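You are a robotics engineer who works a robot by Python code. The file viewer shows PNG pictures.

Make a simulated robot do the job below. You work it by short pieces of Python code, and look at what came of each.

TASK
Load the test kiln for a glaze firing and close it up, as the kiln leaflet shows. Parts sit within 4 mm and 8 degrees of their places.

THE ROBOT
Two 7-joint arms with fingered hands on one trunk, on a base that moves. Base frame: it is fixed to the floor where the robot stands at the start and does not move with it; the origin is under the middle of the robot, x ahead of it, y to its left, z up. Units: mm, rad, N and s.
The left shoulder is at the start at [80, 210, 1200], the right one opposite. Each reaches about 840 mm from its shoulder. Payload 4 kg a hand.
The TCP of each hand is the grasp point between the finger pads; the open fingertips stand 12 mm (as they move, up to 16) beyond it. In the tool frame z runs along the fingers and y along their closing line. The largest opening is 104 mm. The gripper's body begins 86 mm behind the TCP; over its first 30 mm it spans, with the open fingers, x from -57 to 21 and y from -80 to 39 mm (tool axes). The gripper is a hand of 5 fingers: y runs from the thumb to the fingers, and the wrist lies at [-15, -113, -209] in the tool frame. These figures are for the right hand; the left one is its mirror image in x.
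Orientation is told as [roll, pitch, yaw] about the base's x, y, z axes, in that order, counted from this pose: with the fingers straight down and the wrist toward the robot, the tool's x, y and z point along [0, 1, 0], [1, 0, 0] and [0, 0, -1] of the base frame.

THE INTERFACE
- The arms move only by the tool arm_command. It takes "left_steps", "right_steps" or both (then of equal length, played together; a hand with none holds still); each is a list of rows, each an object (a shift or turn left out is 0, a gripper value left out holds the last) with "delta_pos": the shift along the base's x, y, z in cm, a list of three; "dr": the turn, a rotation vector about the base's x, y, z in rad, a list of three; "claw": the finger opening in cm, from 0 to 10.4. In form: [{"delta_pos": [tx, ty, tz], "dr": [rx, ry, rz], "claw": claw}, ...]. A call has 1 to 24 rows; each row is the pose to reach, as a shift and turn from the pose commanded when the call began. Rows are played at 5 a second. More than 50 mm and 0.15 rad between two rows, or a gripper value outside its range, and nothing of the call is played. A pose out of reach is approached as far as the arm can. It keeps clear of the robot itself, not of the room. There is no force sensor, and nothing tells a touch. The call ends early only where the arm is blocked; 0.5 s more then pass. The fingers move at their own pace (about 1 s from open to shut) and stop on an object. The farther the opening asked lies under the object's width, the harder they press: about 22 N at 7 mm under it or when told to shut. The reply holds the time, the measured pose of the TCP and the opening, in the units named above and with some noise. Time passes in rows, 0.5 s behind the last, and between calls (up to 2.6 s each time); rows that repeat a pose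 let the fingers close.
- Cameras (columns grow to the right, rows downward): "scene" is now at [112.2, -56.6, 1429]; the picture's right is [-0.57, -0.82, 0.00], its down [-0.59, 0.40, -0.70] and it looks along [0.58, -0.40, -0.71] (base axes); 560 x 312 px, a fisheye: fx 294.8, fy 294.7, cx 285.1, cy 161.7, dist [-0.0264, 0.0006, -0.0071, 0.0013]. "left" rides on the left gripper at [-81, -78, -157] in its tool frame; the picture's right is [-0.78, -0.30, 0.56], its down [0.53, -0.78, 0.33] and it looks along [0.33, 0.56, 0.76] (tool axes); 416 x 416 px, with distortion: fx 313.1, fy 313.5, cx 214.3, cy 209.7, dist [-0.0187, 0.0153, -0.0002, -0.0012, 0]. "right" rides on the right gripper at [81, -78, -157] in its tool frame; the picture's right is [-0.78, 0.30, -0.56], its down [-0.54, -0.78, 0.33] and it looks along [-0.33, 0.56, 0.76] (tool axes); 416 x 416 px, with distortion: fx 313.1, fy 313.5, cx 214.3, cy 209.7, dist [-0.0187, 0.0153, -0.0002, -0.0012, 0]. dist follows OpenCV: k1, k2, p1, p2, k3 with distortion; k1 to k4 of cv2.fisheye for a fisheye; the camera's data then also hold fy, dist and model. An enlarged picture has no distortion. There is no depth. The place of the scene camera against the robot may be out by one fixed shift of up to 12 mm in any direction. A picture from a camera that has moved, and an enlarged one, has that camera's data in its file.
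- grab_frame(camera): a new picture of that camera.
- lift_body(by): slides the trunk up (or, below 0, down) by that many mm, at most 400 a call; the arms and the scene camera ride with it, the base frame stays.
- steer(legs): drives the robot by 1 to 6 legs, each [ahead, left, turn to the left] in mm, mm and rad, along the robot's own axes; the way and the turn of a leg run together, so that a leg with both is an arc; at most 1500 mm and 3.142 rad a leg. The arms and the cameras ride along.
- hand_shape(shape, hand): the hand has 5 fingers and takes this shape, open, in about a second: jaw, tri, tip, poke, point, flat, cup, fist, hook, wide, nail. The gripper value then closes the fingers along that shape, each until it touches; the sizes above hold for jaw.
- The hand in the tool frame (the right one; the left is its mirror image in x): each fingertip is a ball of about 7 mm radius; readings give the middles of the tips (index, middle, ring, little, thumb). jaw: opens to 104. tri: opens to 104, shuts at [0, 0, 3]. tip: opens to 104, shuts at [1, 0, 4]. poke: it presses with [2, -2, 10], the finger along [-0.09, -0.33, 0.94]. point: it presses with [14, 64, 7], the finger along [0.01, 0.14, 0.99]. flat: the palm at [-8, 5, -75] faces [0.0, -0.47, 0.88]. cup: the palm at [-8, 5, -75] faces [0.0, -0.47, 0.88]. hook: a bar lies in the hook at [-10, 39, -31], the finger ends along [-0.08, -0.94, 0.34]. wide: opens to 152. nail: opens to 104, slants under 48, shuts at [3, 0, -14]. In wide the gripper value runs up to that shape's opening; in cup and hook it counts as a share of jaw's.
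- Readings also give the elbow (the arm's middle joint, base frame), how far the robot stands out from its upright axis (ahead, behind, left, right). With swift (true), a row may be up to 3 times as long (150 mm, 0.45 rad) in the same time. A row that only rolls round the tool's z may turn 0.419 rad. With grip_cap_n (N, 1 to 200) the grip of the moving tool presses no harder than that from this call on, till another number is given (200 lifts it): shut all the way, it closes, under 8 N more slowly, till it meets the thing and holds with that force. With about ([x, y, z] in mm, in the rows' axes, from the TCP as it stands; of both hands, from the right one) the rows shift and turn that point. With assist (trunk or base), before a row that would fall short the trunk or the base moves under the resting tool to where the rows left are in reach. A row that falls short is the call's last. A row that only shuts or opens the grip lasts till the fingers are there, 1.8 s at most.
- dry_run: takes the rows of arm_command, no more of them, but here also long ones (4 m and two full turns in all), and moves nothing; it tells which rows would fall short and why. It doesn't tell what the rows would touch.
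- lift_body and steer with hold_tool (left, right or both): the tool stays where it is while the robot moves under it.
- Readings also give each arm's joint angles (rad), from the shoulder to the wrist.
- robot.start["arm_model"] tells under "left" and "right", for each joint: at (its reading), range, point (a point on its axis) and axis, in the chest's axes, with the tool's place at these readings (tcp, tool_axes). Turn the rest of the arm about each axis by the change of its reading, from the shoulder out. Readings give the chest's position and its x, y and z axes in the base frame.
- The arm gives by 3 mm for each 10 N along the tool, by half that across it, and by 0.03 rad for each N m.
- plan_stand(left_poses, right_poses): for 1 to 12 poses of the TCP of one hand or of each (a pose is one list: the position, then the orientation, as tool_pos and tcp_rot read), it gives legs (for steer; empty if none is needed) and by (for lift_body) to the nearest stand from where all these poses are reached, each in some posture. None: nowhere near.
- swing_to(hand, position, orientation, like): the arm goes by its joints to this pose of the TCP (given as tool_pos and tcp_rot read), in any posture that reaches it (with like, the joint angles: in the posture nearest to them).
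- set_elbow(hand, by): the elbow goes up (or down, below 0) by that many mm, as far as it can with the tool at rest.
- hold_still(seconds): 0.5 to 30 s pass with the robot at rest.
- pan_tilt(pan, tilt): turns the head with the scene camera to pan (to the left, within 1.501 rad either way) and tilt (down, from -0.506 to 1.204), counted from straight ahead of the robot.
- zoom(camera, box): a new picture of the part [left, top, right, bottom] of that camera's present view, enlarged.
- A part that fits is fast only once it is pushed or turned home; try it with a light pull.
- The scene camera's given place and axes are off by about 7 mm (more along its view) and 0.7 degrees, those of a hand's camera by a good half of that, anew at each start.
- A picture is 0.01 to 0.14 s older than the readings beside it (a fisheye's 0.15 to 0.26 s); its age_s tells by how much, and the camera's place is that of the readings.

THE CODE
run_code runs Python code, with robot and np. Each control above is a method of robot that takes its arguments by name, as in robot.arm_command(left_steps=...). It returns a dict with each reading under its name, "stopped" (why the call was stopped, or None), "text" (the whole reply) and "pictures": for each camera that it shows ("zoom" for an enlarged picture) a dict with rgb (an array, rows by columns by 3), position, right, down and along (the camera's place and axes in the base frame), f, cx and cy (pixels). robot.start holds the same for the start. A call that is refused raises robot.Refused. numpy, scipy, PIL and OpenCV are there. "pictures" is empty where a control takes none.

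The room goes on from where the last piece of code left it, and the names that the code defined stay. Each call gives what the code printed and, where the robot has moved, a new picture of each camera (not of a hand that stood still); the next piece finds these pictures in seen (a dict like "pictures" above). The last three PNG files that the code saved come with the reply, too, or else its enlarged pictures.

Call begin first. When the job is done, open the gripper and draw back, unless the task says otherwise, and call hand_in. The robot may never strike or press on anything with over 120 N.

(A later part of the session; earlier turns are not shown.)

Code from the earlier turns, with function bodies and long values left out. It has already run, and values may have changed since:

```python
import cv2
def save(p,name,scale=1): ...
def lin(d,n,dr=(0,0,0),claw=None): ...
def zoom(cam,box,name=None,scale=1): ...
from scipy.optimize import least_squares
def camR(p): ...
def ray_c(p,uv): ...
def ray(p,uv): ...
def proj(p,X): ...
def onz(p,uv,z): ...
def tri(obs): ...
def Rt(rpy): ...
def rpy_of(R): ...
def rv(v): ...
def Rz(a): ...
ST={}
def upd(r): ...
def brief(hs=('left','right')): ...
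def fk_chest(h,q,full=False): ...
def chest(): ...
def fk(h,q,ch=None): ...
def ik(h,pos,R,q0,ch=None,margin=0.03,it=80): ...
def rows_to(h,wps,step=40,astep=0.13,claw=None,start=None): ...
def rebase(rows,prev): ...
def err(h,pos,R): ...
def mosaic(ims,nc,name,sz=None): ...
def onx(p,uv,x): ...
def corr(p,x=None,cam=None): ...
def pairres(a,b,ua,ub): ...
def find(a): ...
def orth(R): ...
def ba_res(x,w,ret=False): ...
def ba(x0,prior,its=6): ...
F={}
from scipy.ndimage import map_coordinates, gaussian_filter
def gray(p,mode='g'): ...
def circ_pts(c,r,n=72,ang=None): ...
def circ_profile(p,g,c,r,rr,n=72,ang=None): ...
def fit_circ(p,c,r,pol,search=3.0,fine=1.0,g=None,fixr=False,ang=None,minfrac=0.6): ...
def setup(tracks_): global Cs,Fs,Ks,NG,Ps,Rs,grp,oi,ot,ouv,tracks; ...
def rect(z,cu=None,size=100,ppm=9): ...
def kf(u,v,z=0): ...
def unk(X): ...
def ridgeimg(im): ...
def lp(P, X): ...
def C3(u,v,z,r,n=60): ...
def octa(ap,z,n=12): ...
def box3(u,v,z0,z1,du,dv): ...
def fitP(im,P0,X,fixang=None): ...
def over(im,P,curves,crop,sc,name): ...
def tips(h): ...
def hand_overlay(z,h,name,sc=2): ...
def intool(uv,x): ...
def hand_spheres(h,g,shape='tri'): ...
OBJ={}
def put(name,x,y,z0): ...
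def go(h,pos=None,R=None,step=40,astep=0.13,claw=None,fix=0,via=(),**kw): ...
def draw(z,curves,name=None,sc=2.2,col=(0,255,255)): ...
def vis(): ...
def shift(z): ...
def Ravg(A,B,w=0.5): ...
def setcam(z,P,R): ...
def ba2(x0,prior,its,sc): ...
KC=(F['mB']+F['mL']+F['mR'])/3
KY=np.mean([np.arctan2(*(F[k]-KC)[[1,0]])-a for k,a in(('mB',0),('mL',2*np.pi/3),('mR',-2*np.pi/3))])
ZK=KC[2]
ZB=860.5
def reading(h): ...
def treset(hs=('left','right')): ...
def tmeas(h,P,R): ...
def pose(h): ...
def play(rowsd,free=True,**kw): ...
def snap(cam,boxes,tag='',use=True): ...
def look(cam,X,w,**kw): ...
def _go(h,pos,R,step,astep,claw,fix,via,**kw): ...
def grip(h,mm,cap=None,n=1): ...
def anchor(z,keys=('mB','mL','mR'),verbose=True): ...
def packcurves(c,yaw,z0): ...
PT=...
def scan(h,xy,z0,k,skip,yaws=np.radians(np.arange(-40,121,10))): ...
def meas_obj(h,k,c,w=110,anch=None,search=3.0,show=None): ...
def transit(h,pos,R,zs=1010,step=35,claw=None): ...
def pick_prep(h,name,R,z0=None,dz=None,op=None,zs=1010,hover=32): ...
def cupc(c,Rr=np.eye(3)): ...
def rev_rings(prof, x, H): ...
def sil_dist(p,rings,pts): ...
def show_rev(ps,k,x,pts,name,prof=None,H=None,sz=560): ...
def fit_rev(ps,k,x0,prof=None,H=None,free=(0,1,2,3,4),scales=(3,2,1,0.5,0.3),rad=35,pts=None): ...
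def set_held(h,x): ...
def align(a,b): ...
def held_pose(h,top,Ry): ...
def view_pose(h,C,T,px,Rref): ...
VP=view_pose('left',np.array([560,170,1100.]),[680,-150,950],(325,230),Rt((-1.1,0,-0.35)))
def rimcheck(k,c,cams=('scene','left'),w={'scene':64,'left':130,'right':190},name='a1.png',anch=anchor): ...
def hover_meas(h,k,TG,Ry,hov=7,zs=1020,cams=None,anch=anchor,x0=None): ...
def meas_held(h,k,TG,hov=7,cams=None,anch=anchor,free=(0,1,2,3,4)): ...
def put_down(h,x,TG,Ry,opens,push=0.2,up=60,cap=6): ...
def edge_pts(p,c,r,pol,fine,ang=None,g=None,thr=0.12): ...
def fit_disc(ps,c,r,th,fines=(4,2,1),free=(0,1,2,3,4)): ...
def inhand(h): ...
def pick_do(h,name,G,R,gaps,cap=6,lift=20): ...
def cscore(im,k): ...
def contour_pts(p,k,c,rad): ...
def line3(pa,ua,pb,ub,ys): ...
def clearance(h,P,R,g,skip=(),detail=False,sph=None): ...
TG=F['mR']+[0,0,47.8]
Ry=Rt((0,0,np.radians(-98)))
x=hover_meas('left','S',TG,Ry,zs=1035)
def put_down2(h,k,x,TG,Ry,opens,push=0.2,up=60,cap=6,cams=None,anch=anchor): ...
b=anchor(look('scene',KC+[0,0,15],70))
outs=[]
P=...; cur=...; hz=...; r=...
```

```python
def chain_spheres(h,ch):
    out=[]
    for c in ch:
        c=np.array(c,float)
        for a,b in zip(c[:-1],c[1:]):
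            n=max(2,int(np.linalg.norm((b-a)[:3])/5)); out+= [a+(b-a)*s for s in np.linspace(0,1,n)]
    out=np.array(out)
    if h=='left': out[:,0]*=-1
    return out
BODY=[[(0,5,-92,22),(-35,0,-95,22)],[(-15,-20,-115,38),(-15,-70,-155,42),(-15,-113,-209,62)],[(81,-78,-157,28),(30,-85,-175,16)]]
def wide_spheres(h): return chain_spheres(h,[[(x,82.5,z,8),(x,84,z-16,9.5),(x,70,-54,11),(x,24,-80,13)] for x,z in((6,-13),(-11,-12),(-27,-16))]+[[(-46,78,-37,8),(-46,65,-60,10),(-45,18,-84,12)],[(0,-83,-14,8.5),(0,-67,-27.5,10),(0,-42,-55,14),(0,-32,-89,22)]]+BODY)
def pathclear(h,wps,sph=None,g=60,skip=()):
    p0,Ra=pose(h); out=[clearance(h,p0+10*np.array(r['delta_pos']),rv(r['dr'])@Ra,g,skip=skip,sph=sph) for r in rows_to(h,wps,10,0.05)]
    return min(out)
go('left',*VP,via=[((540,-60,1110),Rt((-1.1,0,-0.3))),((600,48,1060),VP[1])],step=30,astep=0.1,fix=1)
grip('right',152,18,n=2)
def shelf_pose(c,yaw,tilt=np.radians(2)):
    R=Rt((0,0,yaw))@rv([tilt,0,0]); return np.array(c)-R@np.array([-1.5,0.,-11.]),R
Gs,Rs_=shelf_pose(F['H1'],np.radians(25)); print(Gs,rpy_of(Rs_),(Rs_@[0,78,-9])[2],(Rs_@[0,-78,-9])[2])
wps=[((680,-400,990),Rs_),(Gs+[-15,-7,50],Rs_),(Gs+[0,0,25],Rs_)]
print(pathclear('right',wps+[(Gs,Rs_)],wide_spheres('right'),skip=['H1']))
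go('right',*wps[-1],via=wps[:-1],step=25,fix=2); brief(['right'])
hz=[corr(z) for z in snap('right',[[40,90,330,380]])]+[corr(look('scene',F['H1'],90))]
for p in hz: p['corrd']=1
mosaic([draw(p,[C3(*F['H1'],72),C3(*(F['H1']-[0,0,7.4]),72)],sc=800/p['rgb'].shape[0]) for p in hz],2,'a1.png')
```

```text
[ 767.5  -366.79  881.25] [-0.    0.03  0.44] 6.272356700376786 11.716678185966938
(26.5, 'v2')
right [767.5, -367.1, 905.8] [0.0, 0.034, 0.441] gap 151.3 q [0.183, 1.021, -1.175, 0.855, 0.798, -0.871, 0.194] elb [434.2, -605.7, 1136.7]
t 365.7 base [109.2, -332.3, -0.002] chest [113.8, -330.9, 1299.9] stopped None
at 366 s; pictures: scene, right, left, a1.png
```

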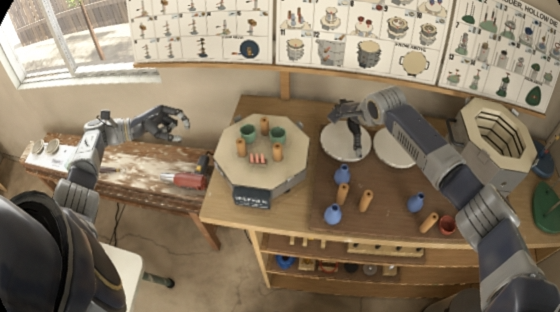

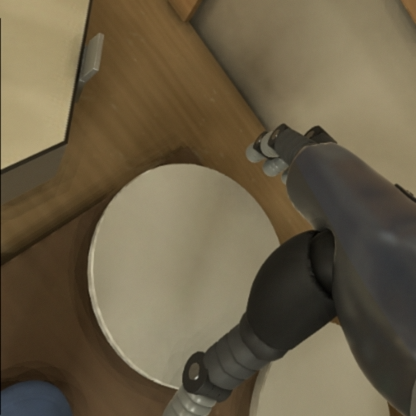

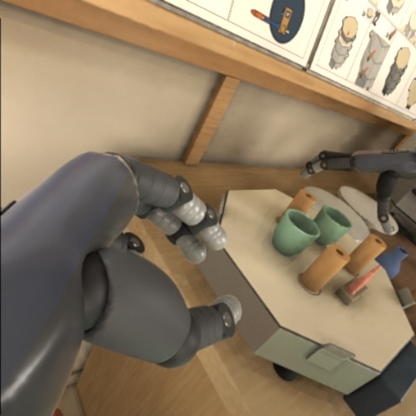

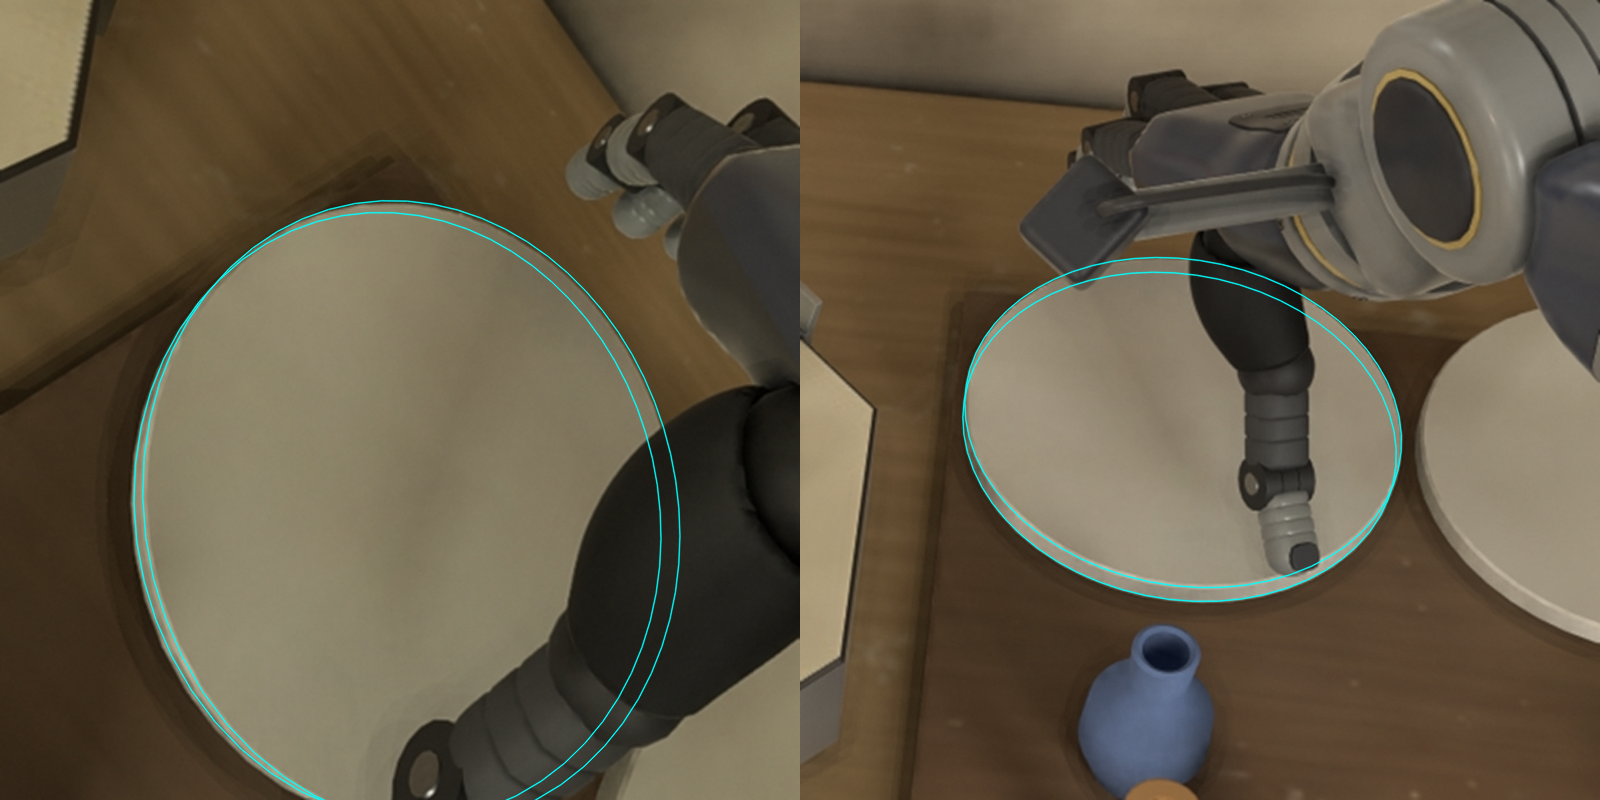

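```python
go('right',Gs+[0,0,10],Rs_,step=5,fix=1); go('right',Gs,Rs_,step=3,fix=1)
SB=[40,90,366,416]
def shelfpics():
    a=snap('right',[SB])[0]; b=look('scene',F['H1'],90); c=look('left',F['H1'],110); return [cv2.resize(z['rgb'],(480,480)) for z in (a,b,c)]
o=shelfpics()
for g in (143,134):
    r=grip('right',g,16,n=3); print(g,r['right_finger_gap'],r['right_fingertips']); o+=shelfpics()
mosaic(o,3,'a1.png')
```

```text
143 142.1 [[6.1, 78.7, -9.6], [-11.1, 79.5, -8.5], [-27.7, 78.6, -13.6], [-44.7, 73.8, -34.1], [-0.2, -80.4, -10.9]]
134 133.8 [[6.6, 74.7, -7.0], [-11.0, 75.0, -6.4], [-27.7, 71.5, -7.0], [-43.5, 65.8, -24.8], [-0.2, -75.3, -7.3]]
at 372 s; pictures: scene, right, a1.png
```

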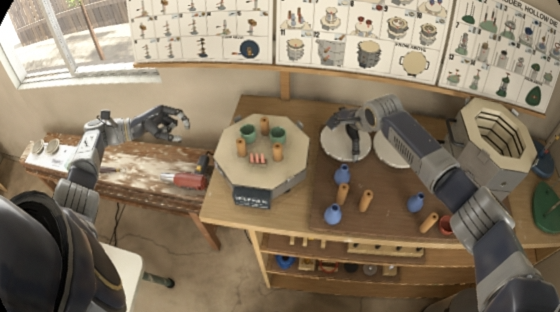

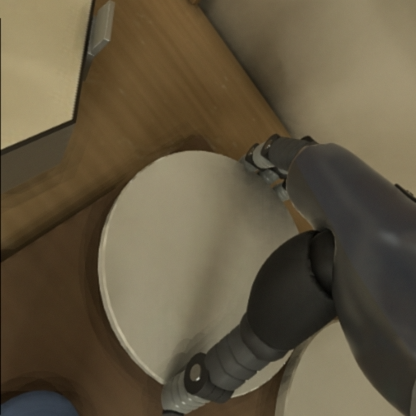

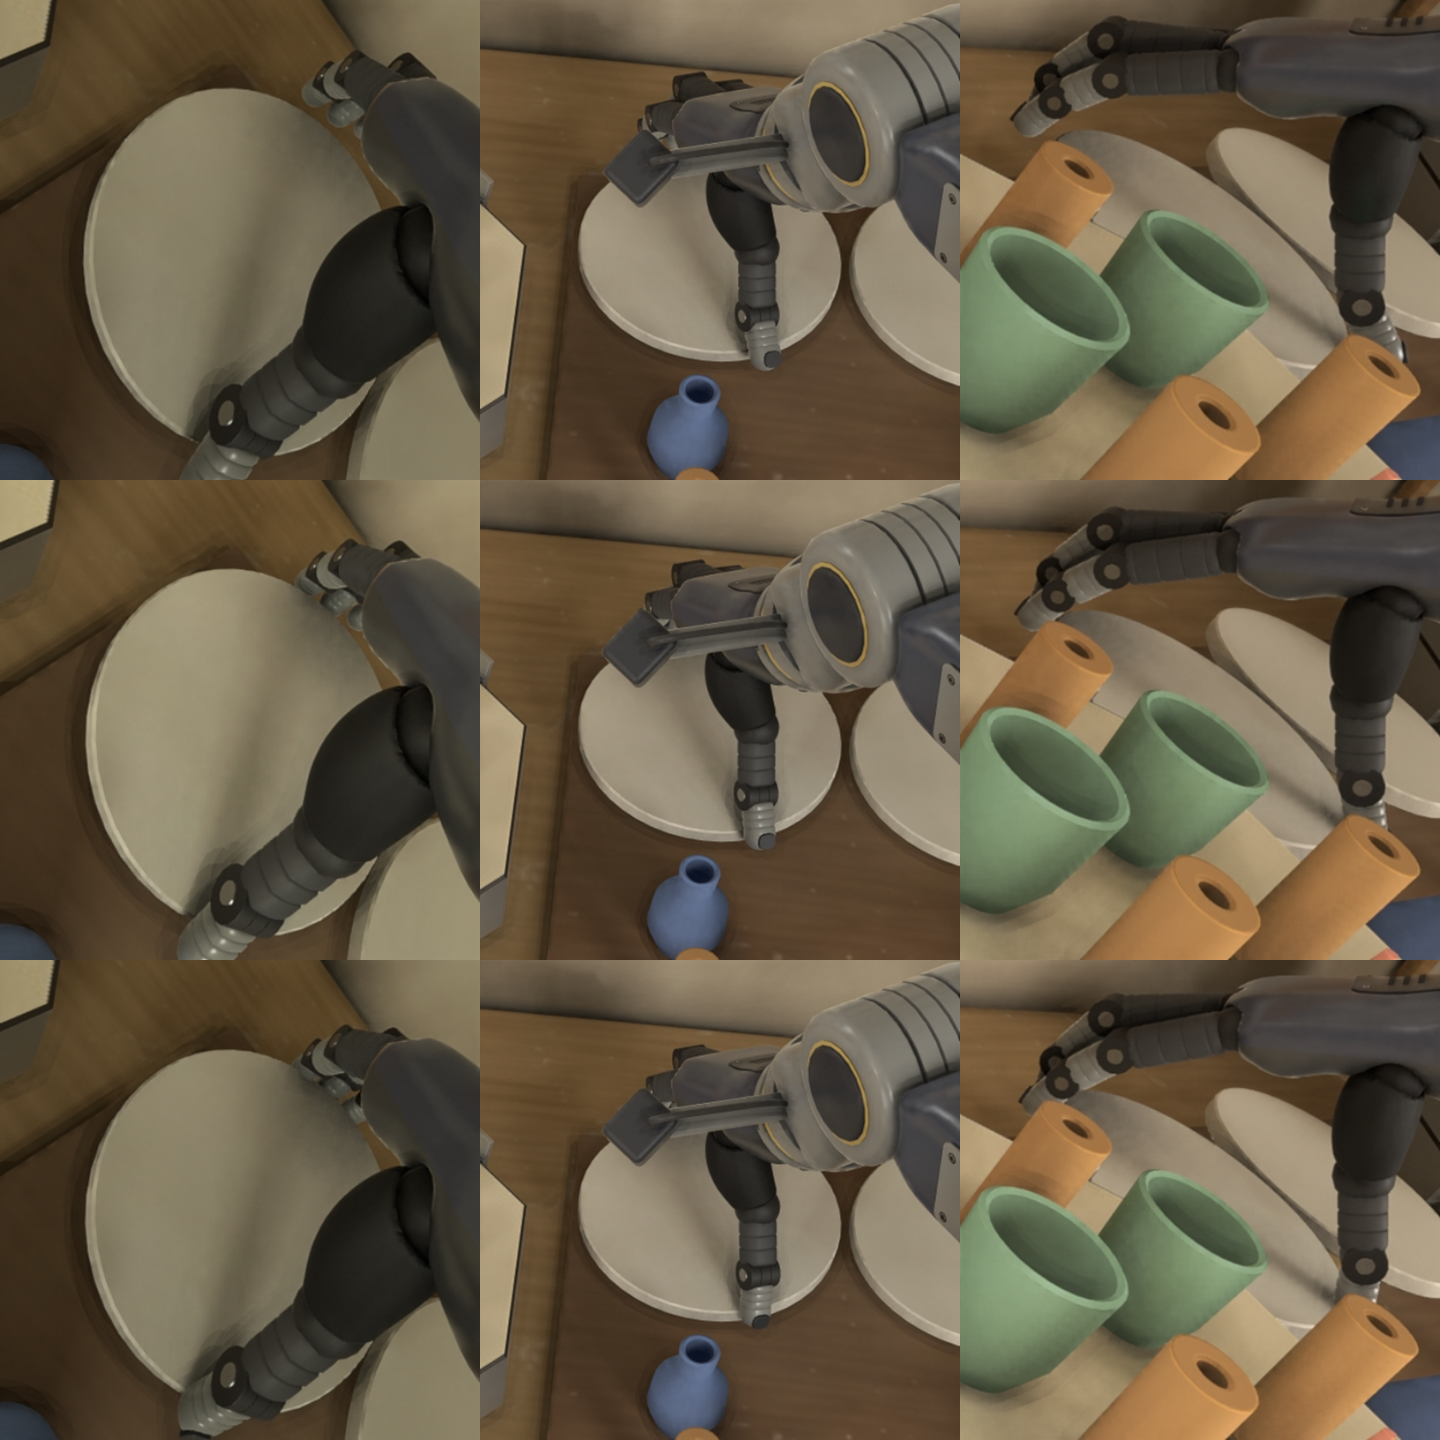

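```python
o=[]
for g in (129,124):
    r=grip('right',g,16,n=4); print(g,r['right_finger_gap'],r['right_fingertips'],r['right_tool_pos']); o+=shelfpics()
mosaic(o,3,'a1.png')
```

```text
129 133.0 [[5.5, 74.0, -6.3], [-10.4, 73.2, -6.1], [-27.8, 71.2, -6.2], [-43.5, 65.8, -24.8], [-0.2, -75.3, -7.3]] [768.0, -366.9, 883.8]
124 132.7 [[5.5, 74.0, -6.3], [-10.4, 73.2, -6.1], [-27.8, 71.2, -6.2], [-43.5, 65.8, -24.8], [-0.2, -75.3, -7.3]] [768.1, -366.9, 883.9]
at 374 s; pictures: scene, a1.png
```

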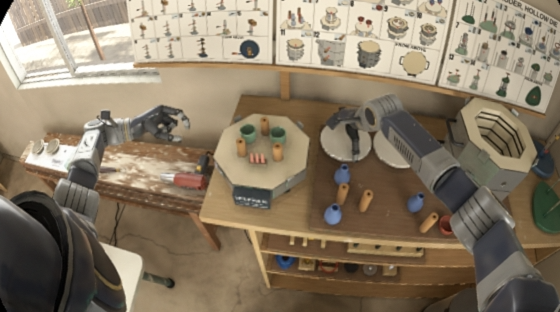

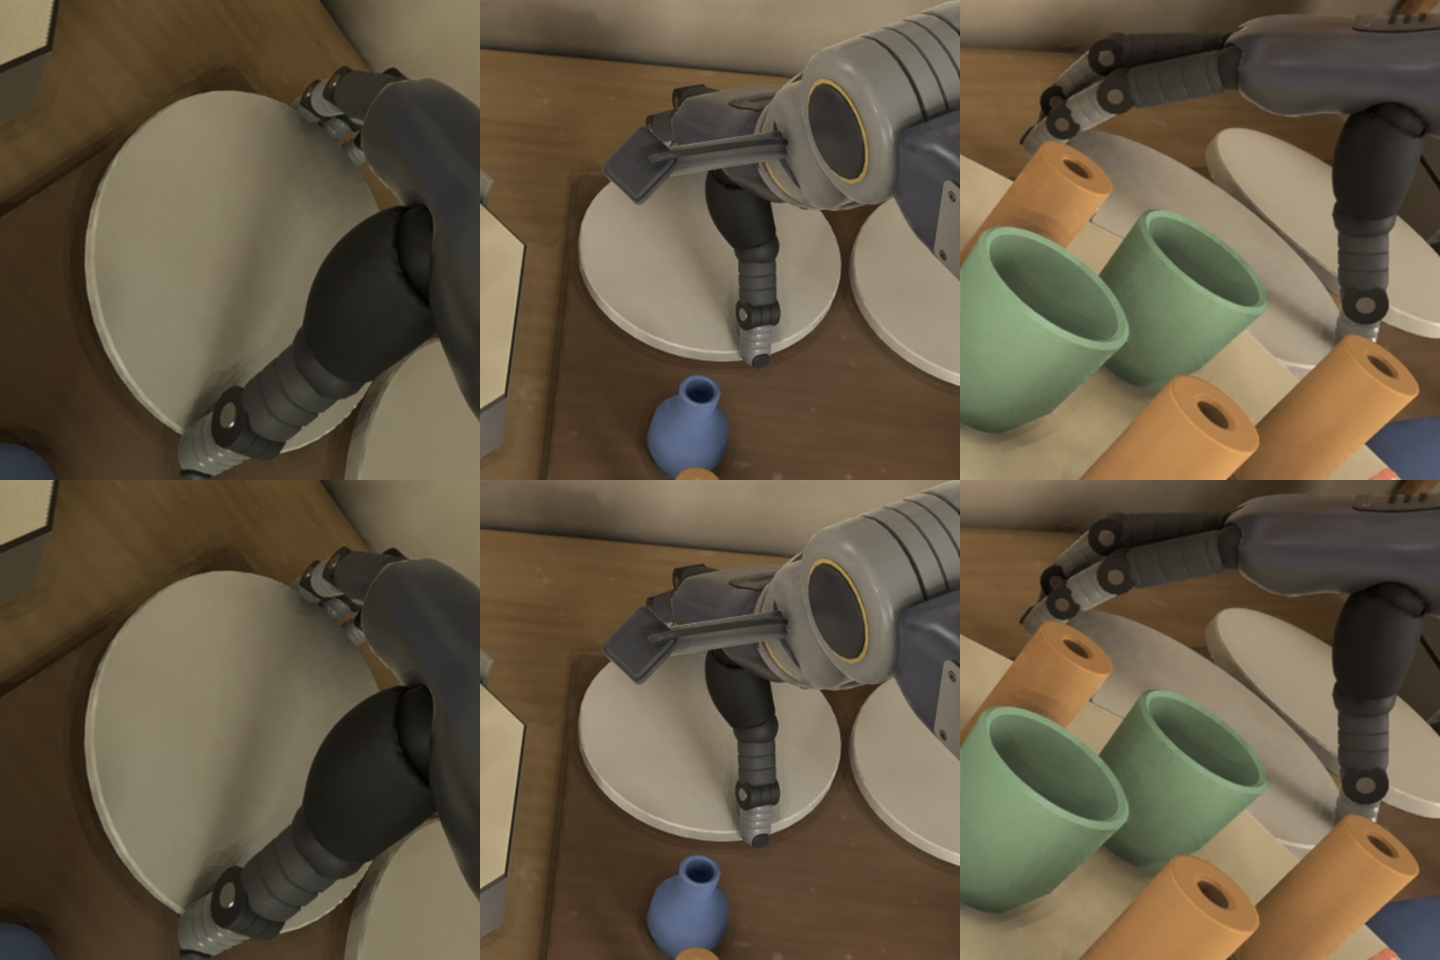

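```python
def edge_fit(ps,model,x0,sc,searches=(4,2,1),free=None,thr=0.08,imgs=None,ret=False):
    """model(x,p)->(X,T,pol): points, a second point on the 'outside', polarity (+1 brighter outside,-1,0, 2=dark ridge)"""
    x=np.array(x0,float); sc=np.array(sc,float); free=list(range(len(x))) if free is None else list(free); gs=imgs or [gray(p) for p in ps]
    for S in searches:
        D=[]
        for p,g in zip(ps,gs):
            X,Tn,O,pol=model(x,p,x)
            if len(X)==0: continue
            uv=proj(p,X); t=proj(p,X+Tn*0.5)-uv; t/=np.linalg.norm(t,axis=1)[:,None]+1e-9; n=np.c_[-t[:,1],t[:,0]]
            n*=np.where(((proj(p,X+O*0.5)-uv)*n).sum(1)<0,-1,1)[:,None]
            dep=(X-p['position'])@p['along']; mm=np.linalg.norm(X-p['position'],axis=1)/p['f']; Sp=max(S/np.median(mm),1.5); ss=np.arange(-Sp-3,Sp+3.01,0.25)
            Q=uv[:,None,:]+ss[None,:,None]*n[:,None,:]; H,W=g.shape
            ok=((Q[...,0]>1)&(Q[...,0]<W-2)&(Q[...,1]>1)&(Q[...,1]<H-2)).all(1)&(dep>20)
            pr=map_coordinates(g,[Q[...,1].ravel(),Q[...,0].ravel()],order=1,mode='nearest').reshape(len(X),-1)
            d=np.roll(pr,-5,1)-np.roll(pr,5,1); rd=np.roll(pr,-10,1)+np.roll(pr,10,1)-2*pr
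            s=np.where(pol[:,None]==0,np.abs(d),np.where(pol[:,None]==2,rd,d*pol[:,None])); s=np.where(np.abs(ss)<=Sp,s,-9); j=s.argmax(1)
            ok&=(s.max(1)>thr)&(np.abs(ss[j])<Sp-0.3)
            D.append((p,ok,uv+ss[j][:,None]*n,n,mm))
        xr=x.copy()
        def rs(y):
            xx=xr.copy(); xx[free]+=y*sc[free]
            return np.concatenate([((((proj(p,model(xx,p,xr)[0])-q)*n).sum(1))*mm)[ok] for p,ok,q,n,mm in D]+[0.05*y])
        s_=least_squares(rs,np.zeros(len(free)),loss='cauchy',f_scale=max(0.25,S/6),max_nfev=15); x[free]+=s_.x*sc[free]
    r=s_.fun[:-len(free)]
    return x,(int((np.abs(r)<0.4).sum()),len(r),[int(d[1].sum()) for d in D])
RSH=71.9; TSH=7.5
def disc_model(x,p,xr,pol=0):
    d=xr[:2]-p['position'][:2]; dist=np.linalg.norm(d); a0=np.arctan2(d[1],d[0]); half=np.pi-np.arccos(min(RSH/dist,1)) if dist>RSH else np.pi
    a1=a0+np.linspace(-half+0.15,half-0.15,90); a2=a0+np.pi+np.linspace(-1,1,50)*max(np.pi-half-0.25,0.01)
    a=np.r_[a1,a2]; z=np.r_[0*a1,0*a2-TSH]; Rr=rv([x[3],x[4],0]); O=np.c_[np.cos(a),np.sin(a),0*a]
    return (O*RSH+np.outer(z,[0,0,1]))@Rr.T+x[:3],np.c_[-np.sin(a),np.cos(a),0*a]@Rr.T,O@Rr.T+np.outer(np.r_[0*a1+1,0*a2-1],[0,0,1]),np.full(len(a),pol)
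def disc_curves(x): Rr=rv([x[3],x[4],0]); return [C3(0,0,z,RSH)@Rr.T+x[:3] for z in(0,-TSH)]
def cc(z): p=corr(z); p['corrd']=1; return p
def shelf_meas(x0,anch=cc,name='a1.png',lw=150,searches=(5,2.5,1.2),cams=('right','scene','left')):
    ps=[]
    if 'right' in cams: ps.append(anch(snap('right',[SB])[0]))
    if 'scene' in cams: ps.append(anch(look('scene',x0[:3],100)))
    if 'left' in cams: ps.append(anch(look('left',x0[:3],lw)))
    x,info=edge_fit(ps,disc_model,x0,[1,1,1,.014,.014],searches)
    P,R=pose('right'); print('shelf',x[:3],'tilt',np.degrees(x[3:]),info,'in hand',R.T@(x[:3]-P),np.degrees(R.T@(rv([x[3],x[4],0])@[0,0,1.]))[:2])
    mosaic([draw(p,disc_curves(x),sc=600/p['rgb'].shape[0]) for p in ps],3,name); return x
x=shelf_meas(np.r_[F['H1'],0,0])
go('right',Gs+[0,0,9],Rs_,step=2,free=False); print(ST['right_tool_pos'],ST['right_finger_gap'])
x=shelf_meas(np.r_[F['H1']+[0,0,7],0,0])
upd(robot.hold_still(seconds=6)); x=shelf_meas(x,name='a2.png'); print(ST['right_tool_pos'],ST['right_finger_gap'],ST['right_fingertips'])
```

```text
shelf [ 766.99 -368.14  892.35] tilt [0.67 0.04] (154, 251, [82, 101, 68]) in hand [ -0.88  -1.75 -10.73] [-0.63 -2.24]
note right reading off by [ 0.1  -0.41  6.05] [-3.47  5.11 -4.29]
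[767.6, -367.2, 896.3] 121.2
shelf [ 761.56 -369.02  900.64] tilt [ 4.89 -1.42] (58, 117, [32, 48, 37]) in hand [ 0.27 -6.97 -9.04] [-3.84 -5.4 ]
shelf [ 756.83 -371.14  900.32] tilt [ 4.97 -0.63] (113, 162, [68, 63, 31]) in hand [  0.35 -12.14  -8.54] [-4.25 -4.73]
[766.9, -365.8, 893.4] 117.6 [[6.0, 65.9, -1.4], [-11.0, 65.5, 0.1], [-27.9, 67.0, -4.1], [-42.3, 56.3, -19.8], [-0.6, -67.2, -3.9]]
at 381 s; pictures: scene, right, a1.png, a2.png
```

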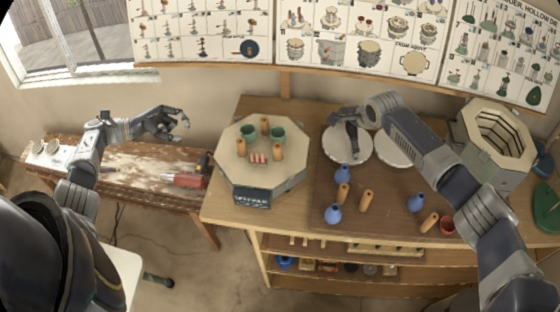

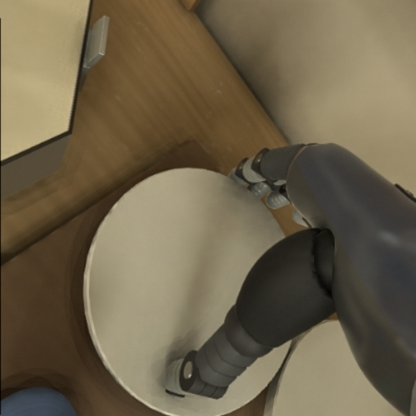

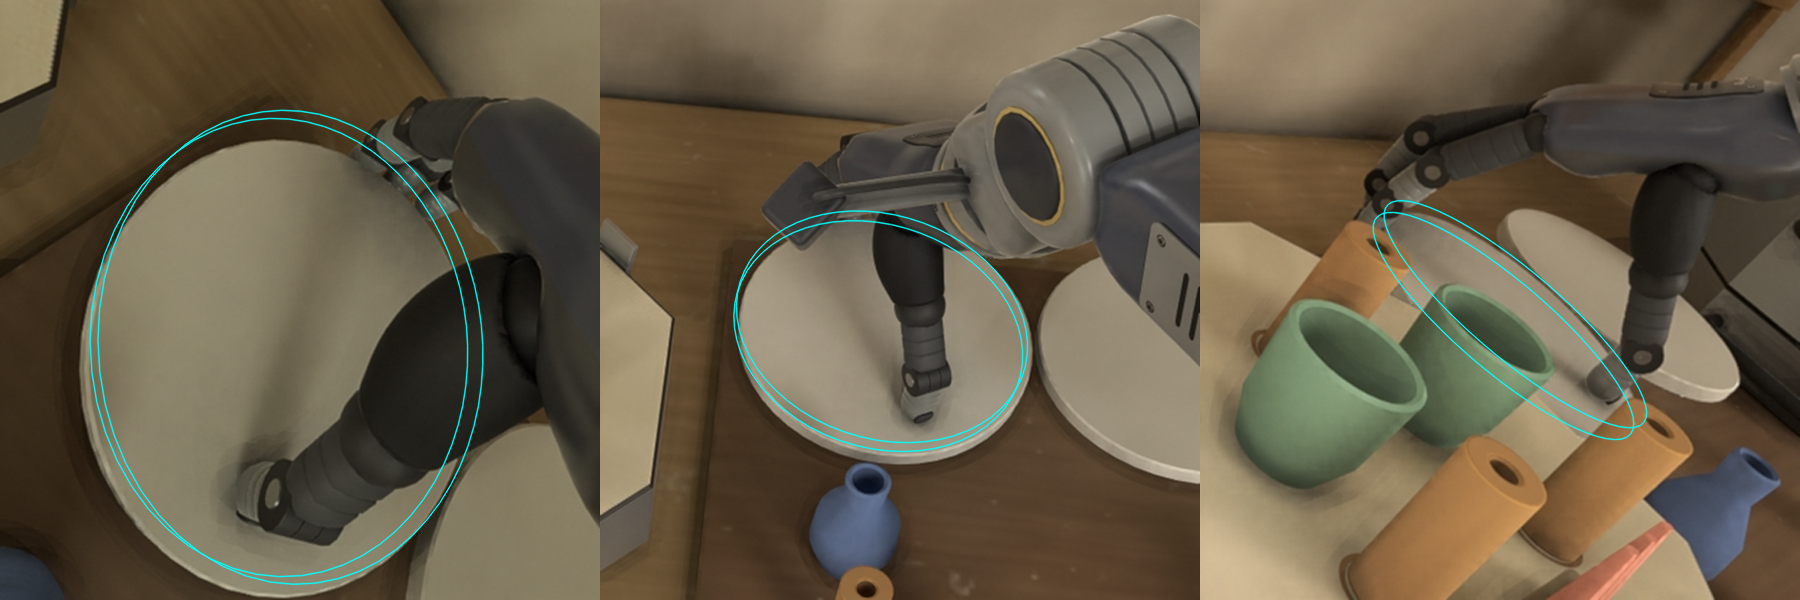

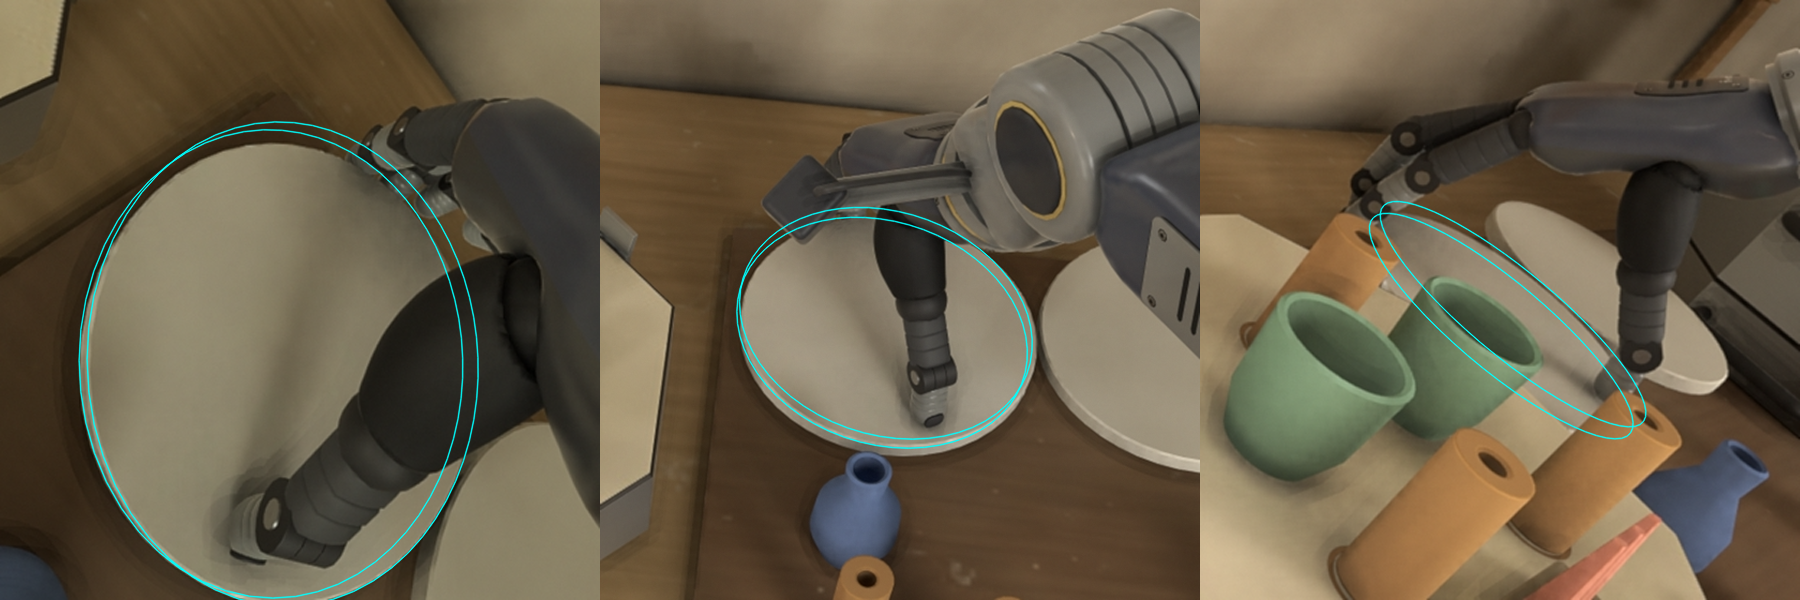

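```python
r=grip('right',152,16,n=4); print(r['right_finger_gap'],r['right_tool_pos'])
P,R=pose('right'); go('right',P+[0,0,30],None,step=5)
print(pathclear('right',[(P+[-15,-7,55],R),((680,-440,1000),R),((560,-520,1080),R)],wide_spheres('right'),skip=['H1']))
go('right',(560,-520,1080),Rt((0,0,0.2)),via=[(P+[-15,-7,55],R),((680,-440,1000),R)],step=25,fix=1)
ps=[cc(look('right',F['H1'],200)),cc(look('scene',F['H1'],100))]
x,info=edge_fit(ps,lambda a,b,c:disc_model(a,b,c,-1),np.r_[757,-372,892.3,0,0],[1,1,1,.014,.014],(8,4,2,1)); print(x,info)
mosaic([draw(p,disc_curves(x),sc=600/p['rgb'].shape[0]) for p in ps],2,'a1.png')
```

```text
152.3 [768.8, -365.5, 893.3]
(27.1, 'leaflet')
[ 759.18 -373.46  891.49    0.     -0.01] (277, 279, [140, 139])
at 389 s; pictures: scene, right, a1.png
```

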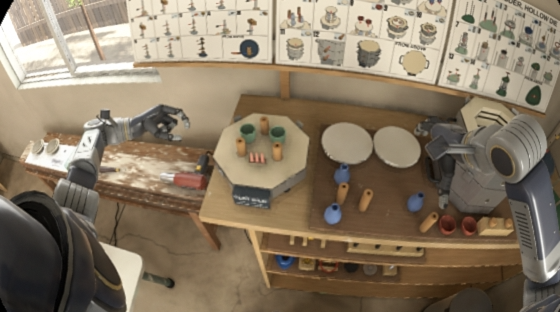

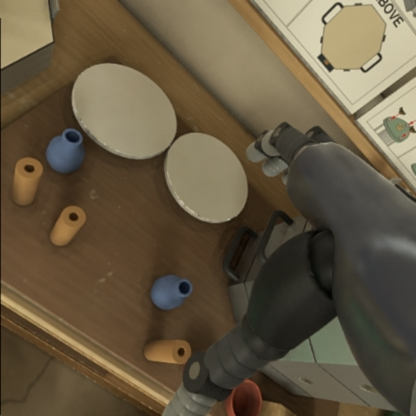

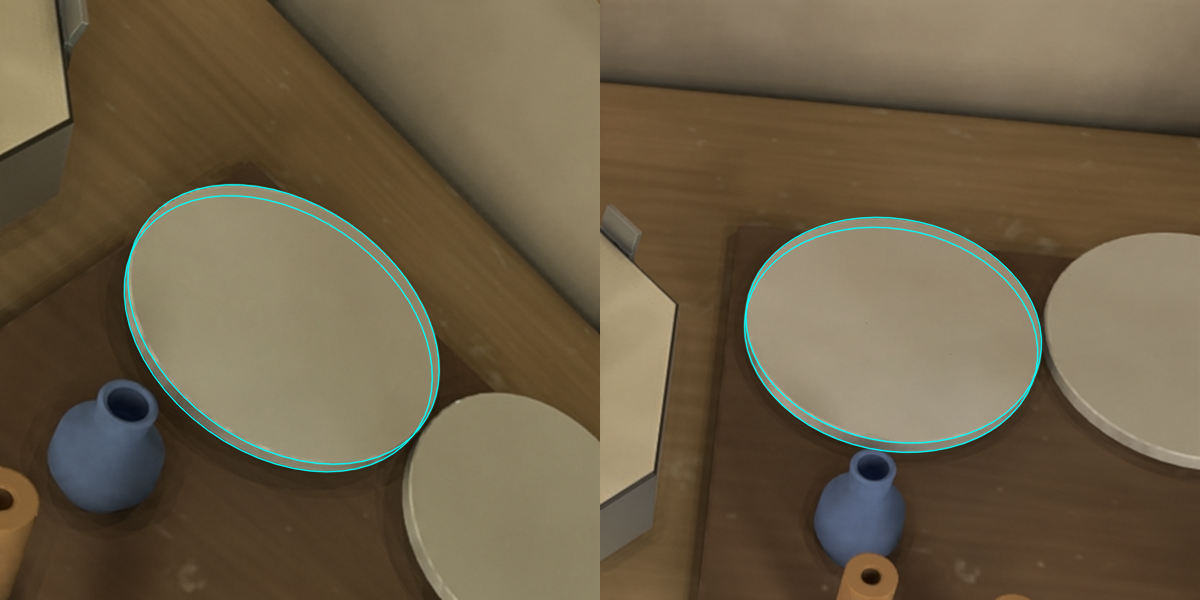

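```python
F['H1']=np.r_[x[:2],892.0]; OBJ['H1']=[(x[0],x[1],72,884.5,892),(768,-368,40,ZB,885)]
upd(robot.hand_shape(shape='tri',hand='right')); grip('right',50,6,n=2)
Vq=view_pose('right',np.array([400,-440,1000.]),[740,-450,875],(110,215),Rt((0,-0.55,-0.3))); print(Vq[0],rpy_of(Vq[1]),ik('right',*Vq,ST['right_joint angles']),clearance('right',*Vq,50))
print(robot.dry_run(right_steps=rows_to('right',[((540,-540,1060),Vq[1]),Vq],step=60,astep=0.2))['text'], pathclear('right',[((540,-540,1060),Vq[1]),Vq],g=50))
```

```text
[ 566.43 -511.74  934.37] [ 0.19 -0.78 -0.13] (array([ 1.84,  0.69, -2.54,  1.84, -1.33, -0.65,  2.01]), np.float64(8.206311249232327)) (33.9, 'L3')
every row is in reach
right fingertips at the last pose, as now bent (base frame): [[592.0, -504.0, 955.0], [592.0, -522.0, 953.0], [522.0, -540.0, 964.0], [516.0, -551.0, 966.0], [546.0, -507.0, 910.0]] (33.9, 'L3')
at 391 s; pictures: scene, right
```

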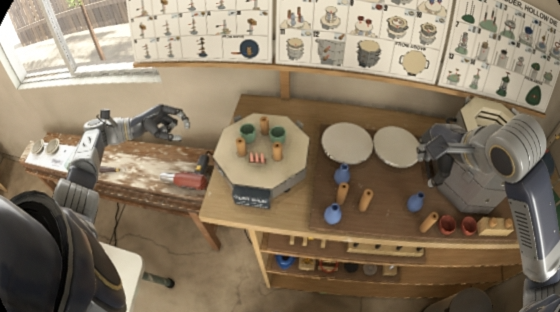

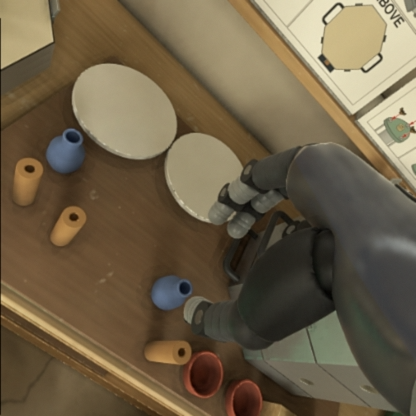

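```python
Vq=view_pose('right',np.array([410,-430,1030.]),[740,-450,875],(110,215),Rt((0.25,-0.5,0.1))); print(Vq[0],rpy_of(Vq[1]),clearance('right',*Vq,50),pathclear('right',[((560,-510,1060),Vq[1]),Vq],g=50))
go('right',*Vq,via=[((560,-510,1060),Vq[1])],step=25,astep=0.1,fix=1); brief(['right'])
u1=look('right',np.array([760,-375,875.]),130); u2=look('right',np.array([777,-518,875.]),130); mosaic([u1,u2],2,'a1.png',800)
```

```text
[ 570.04 -506.71  954.79] [ 0.09 -0.7  -0.06] (55.5, 'v3') (55.5, 'v3')
right [570.6, -507.6, 954.0] [0.086, -0.697, -0.055] gap 49.5 q [1.639, 0.761, -2.471, 1.957, -1.021, -0.833, 1.749] elb [161.7, -758.7, 1091.2]
t 394.8 base [109.2, -332.3, -0.002] chest [113.6, -332.2, 1298.0] stopped None
at 395 s; pictures: scene, right, a1.png
```

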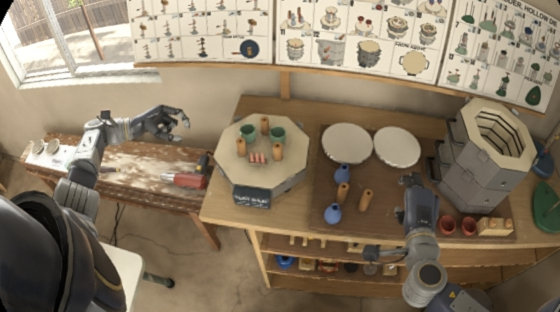

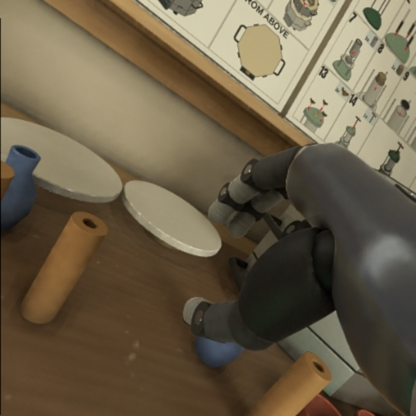

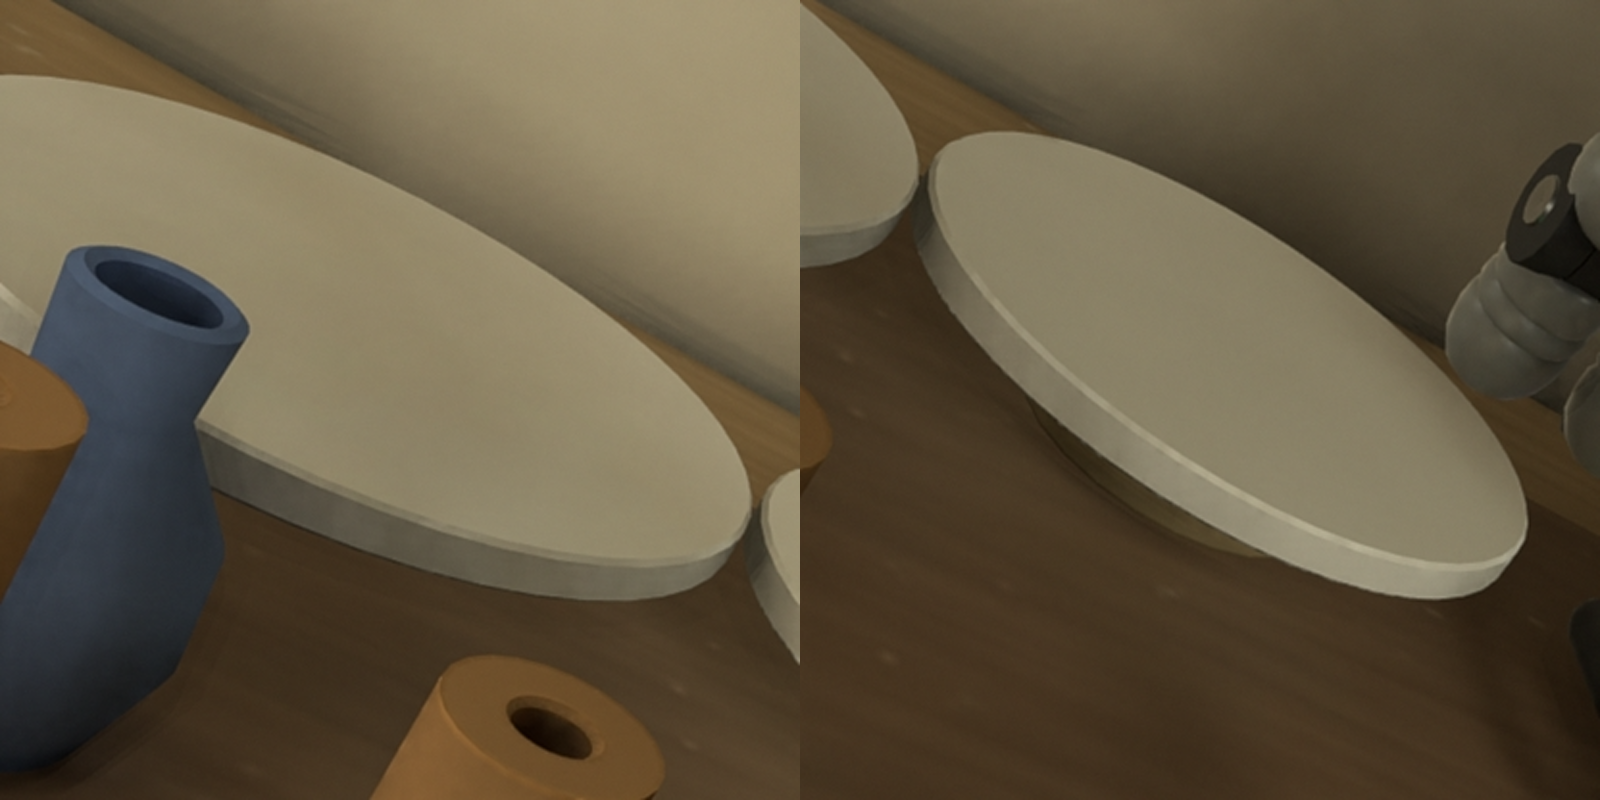

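```python
U2=corr(u2)
for uv in [(1030,402),(1090,487),(1170,538),(1250,556)]:
    X_=onz(U2,(np.array(uv)-[800,0])*416/800,ZB); print(X_,np.linalg.norm(X_[:2]-F['H2'][:2]))
go('right',(570,-450,1030),Rt((0,0,0)),via=[((560,-500,1030),None)],step=25,astep=0.1,fix=1)
go('left',(600,-40,1100),Rt((-1.45,-0.1,-0.35)),via=[((620,48,1080),VP[1])],step=25,astep=0.1,fix=1)
def side(h,o,c,w,ys,zs,sc=2.3):
    P,R=pose(h); p=cc(look(o,P+R@c,w))
    cur=[np.array([P+R@[0,y,z] for y in(ys[0],ys[-1])]) for z in zs]+[np.array([P+R@[0,y,z] for z in(zs[0],zs[-1])]) for y in ys]
    im=draw(p,cur,sc=sc); uv=(proj(p,P)+.5)*sc-.5; cv2.circle(im,(int(uv[0]),int(uv[1])),4,(255,0,0),-1); return im,p
im,p=side('right','left',[0,-40,-110],230,range(-160,61,20),range(-260,21,20)); save(im,'a1.png')
im1,p=side('right','left',[0,0,-25],90,range(-60,61,10),range(-70,21,10),sc=1.8); print(ST['right_fingertips'])
grip('right',14,6,n=3); im2,p=side('right','left',[0,0,-25],90,range(-60,61,10),range(-70,21,10),sc=1.8); print(ST['right_fingertips']); mosaic([im1,im2],2,'a2.png')
```

```text
[ 768.4  -487.52  860.5 ] 31.499375637424016
[ 746.51 -502.94  860.5 ] 34.071070979530454
[ 742.72 -521.12  860.5 ] 34.62012636749942
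[ 752.09 -539.76  860.5 ] 33.35633569571188
[[9.4, 32.0, 3.7], [-8.6, 31.6, 3.7], [-24.7, -6.4, -55.0], [-37.6, -8.0, -61.9], [-0.3, -33.4, 3.5]]
[[8.3, 13.9, 3.2], [-9.9, 13.6, 4.1], [-24.7, -6.4, -55.0], [-35.9, -8.1, -62.2], [-0.2, -15.1, 3.1]]
at 402 s; pictures: scene, right, left, a1.png, a2.png
```

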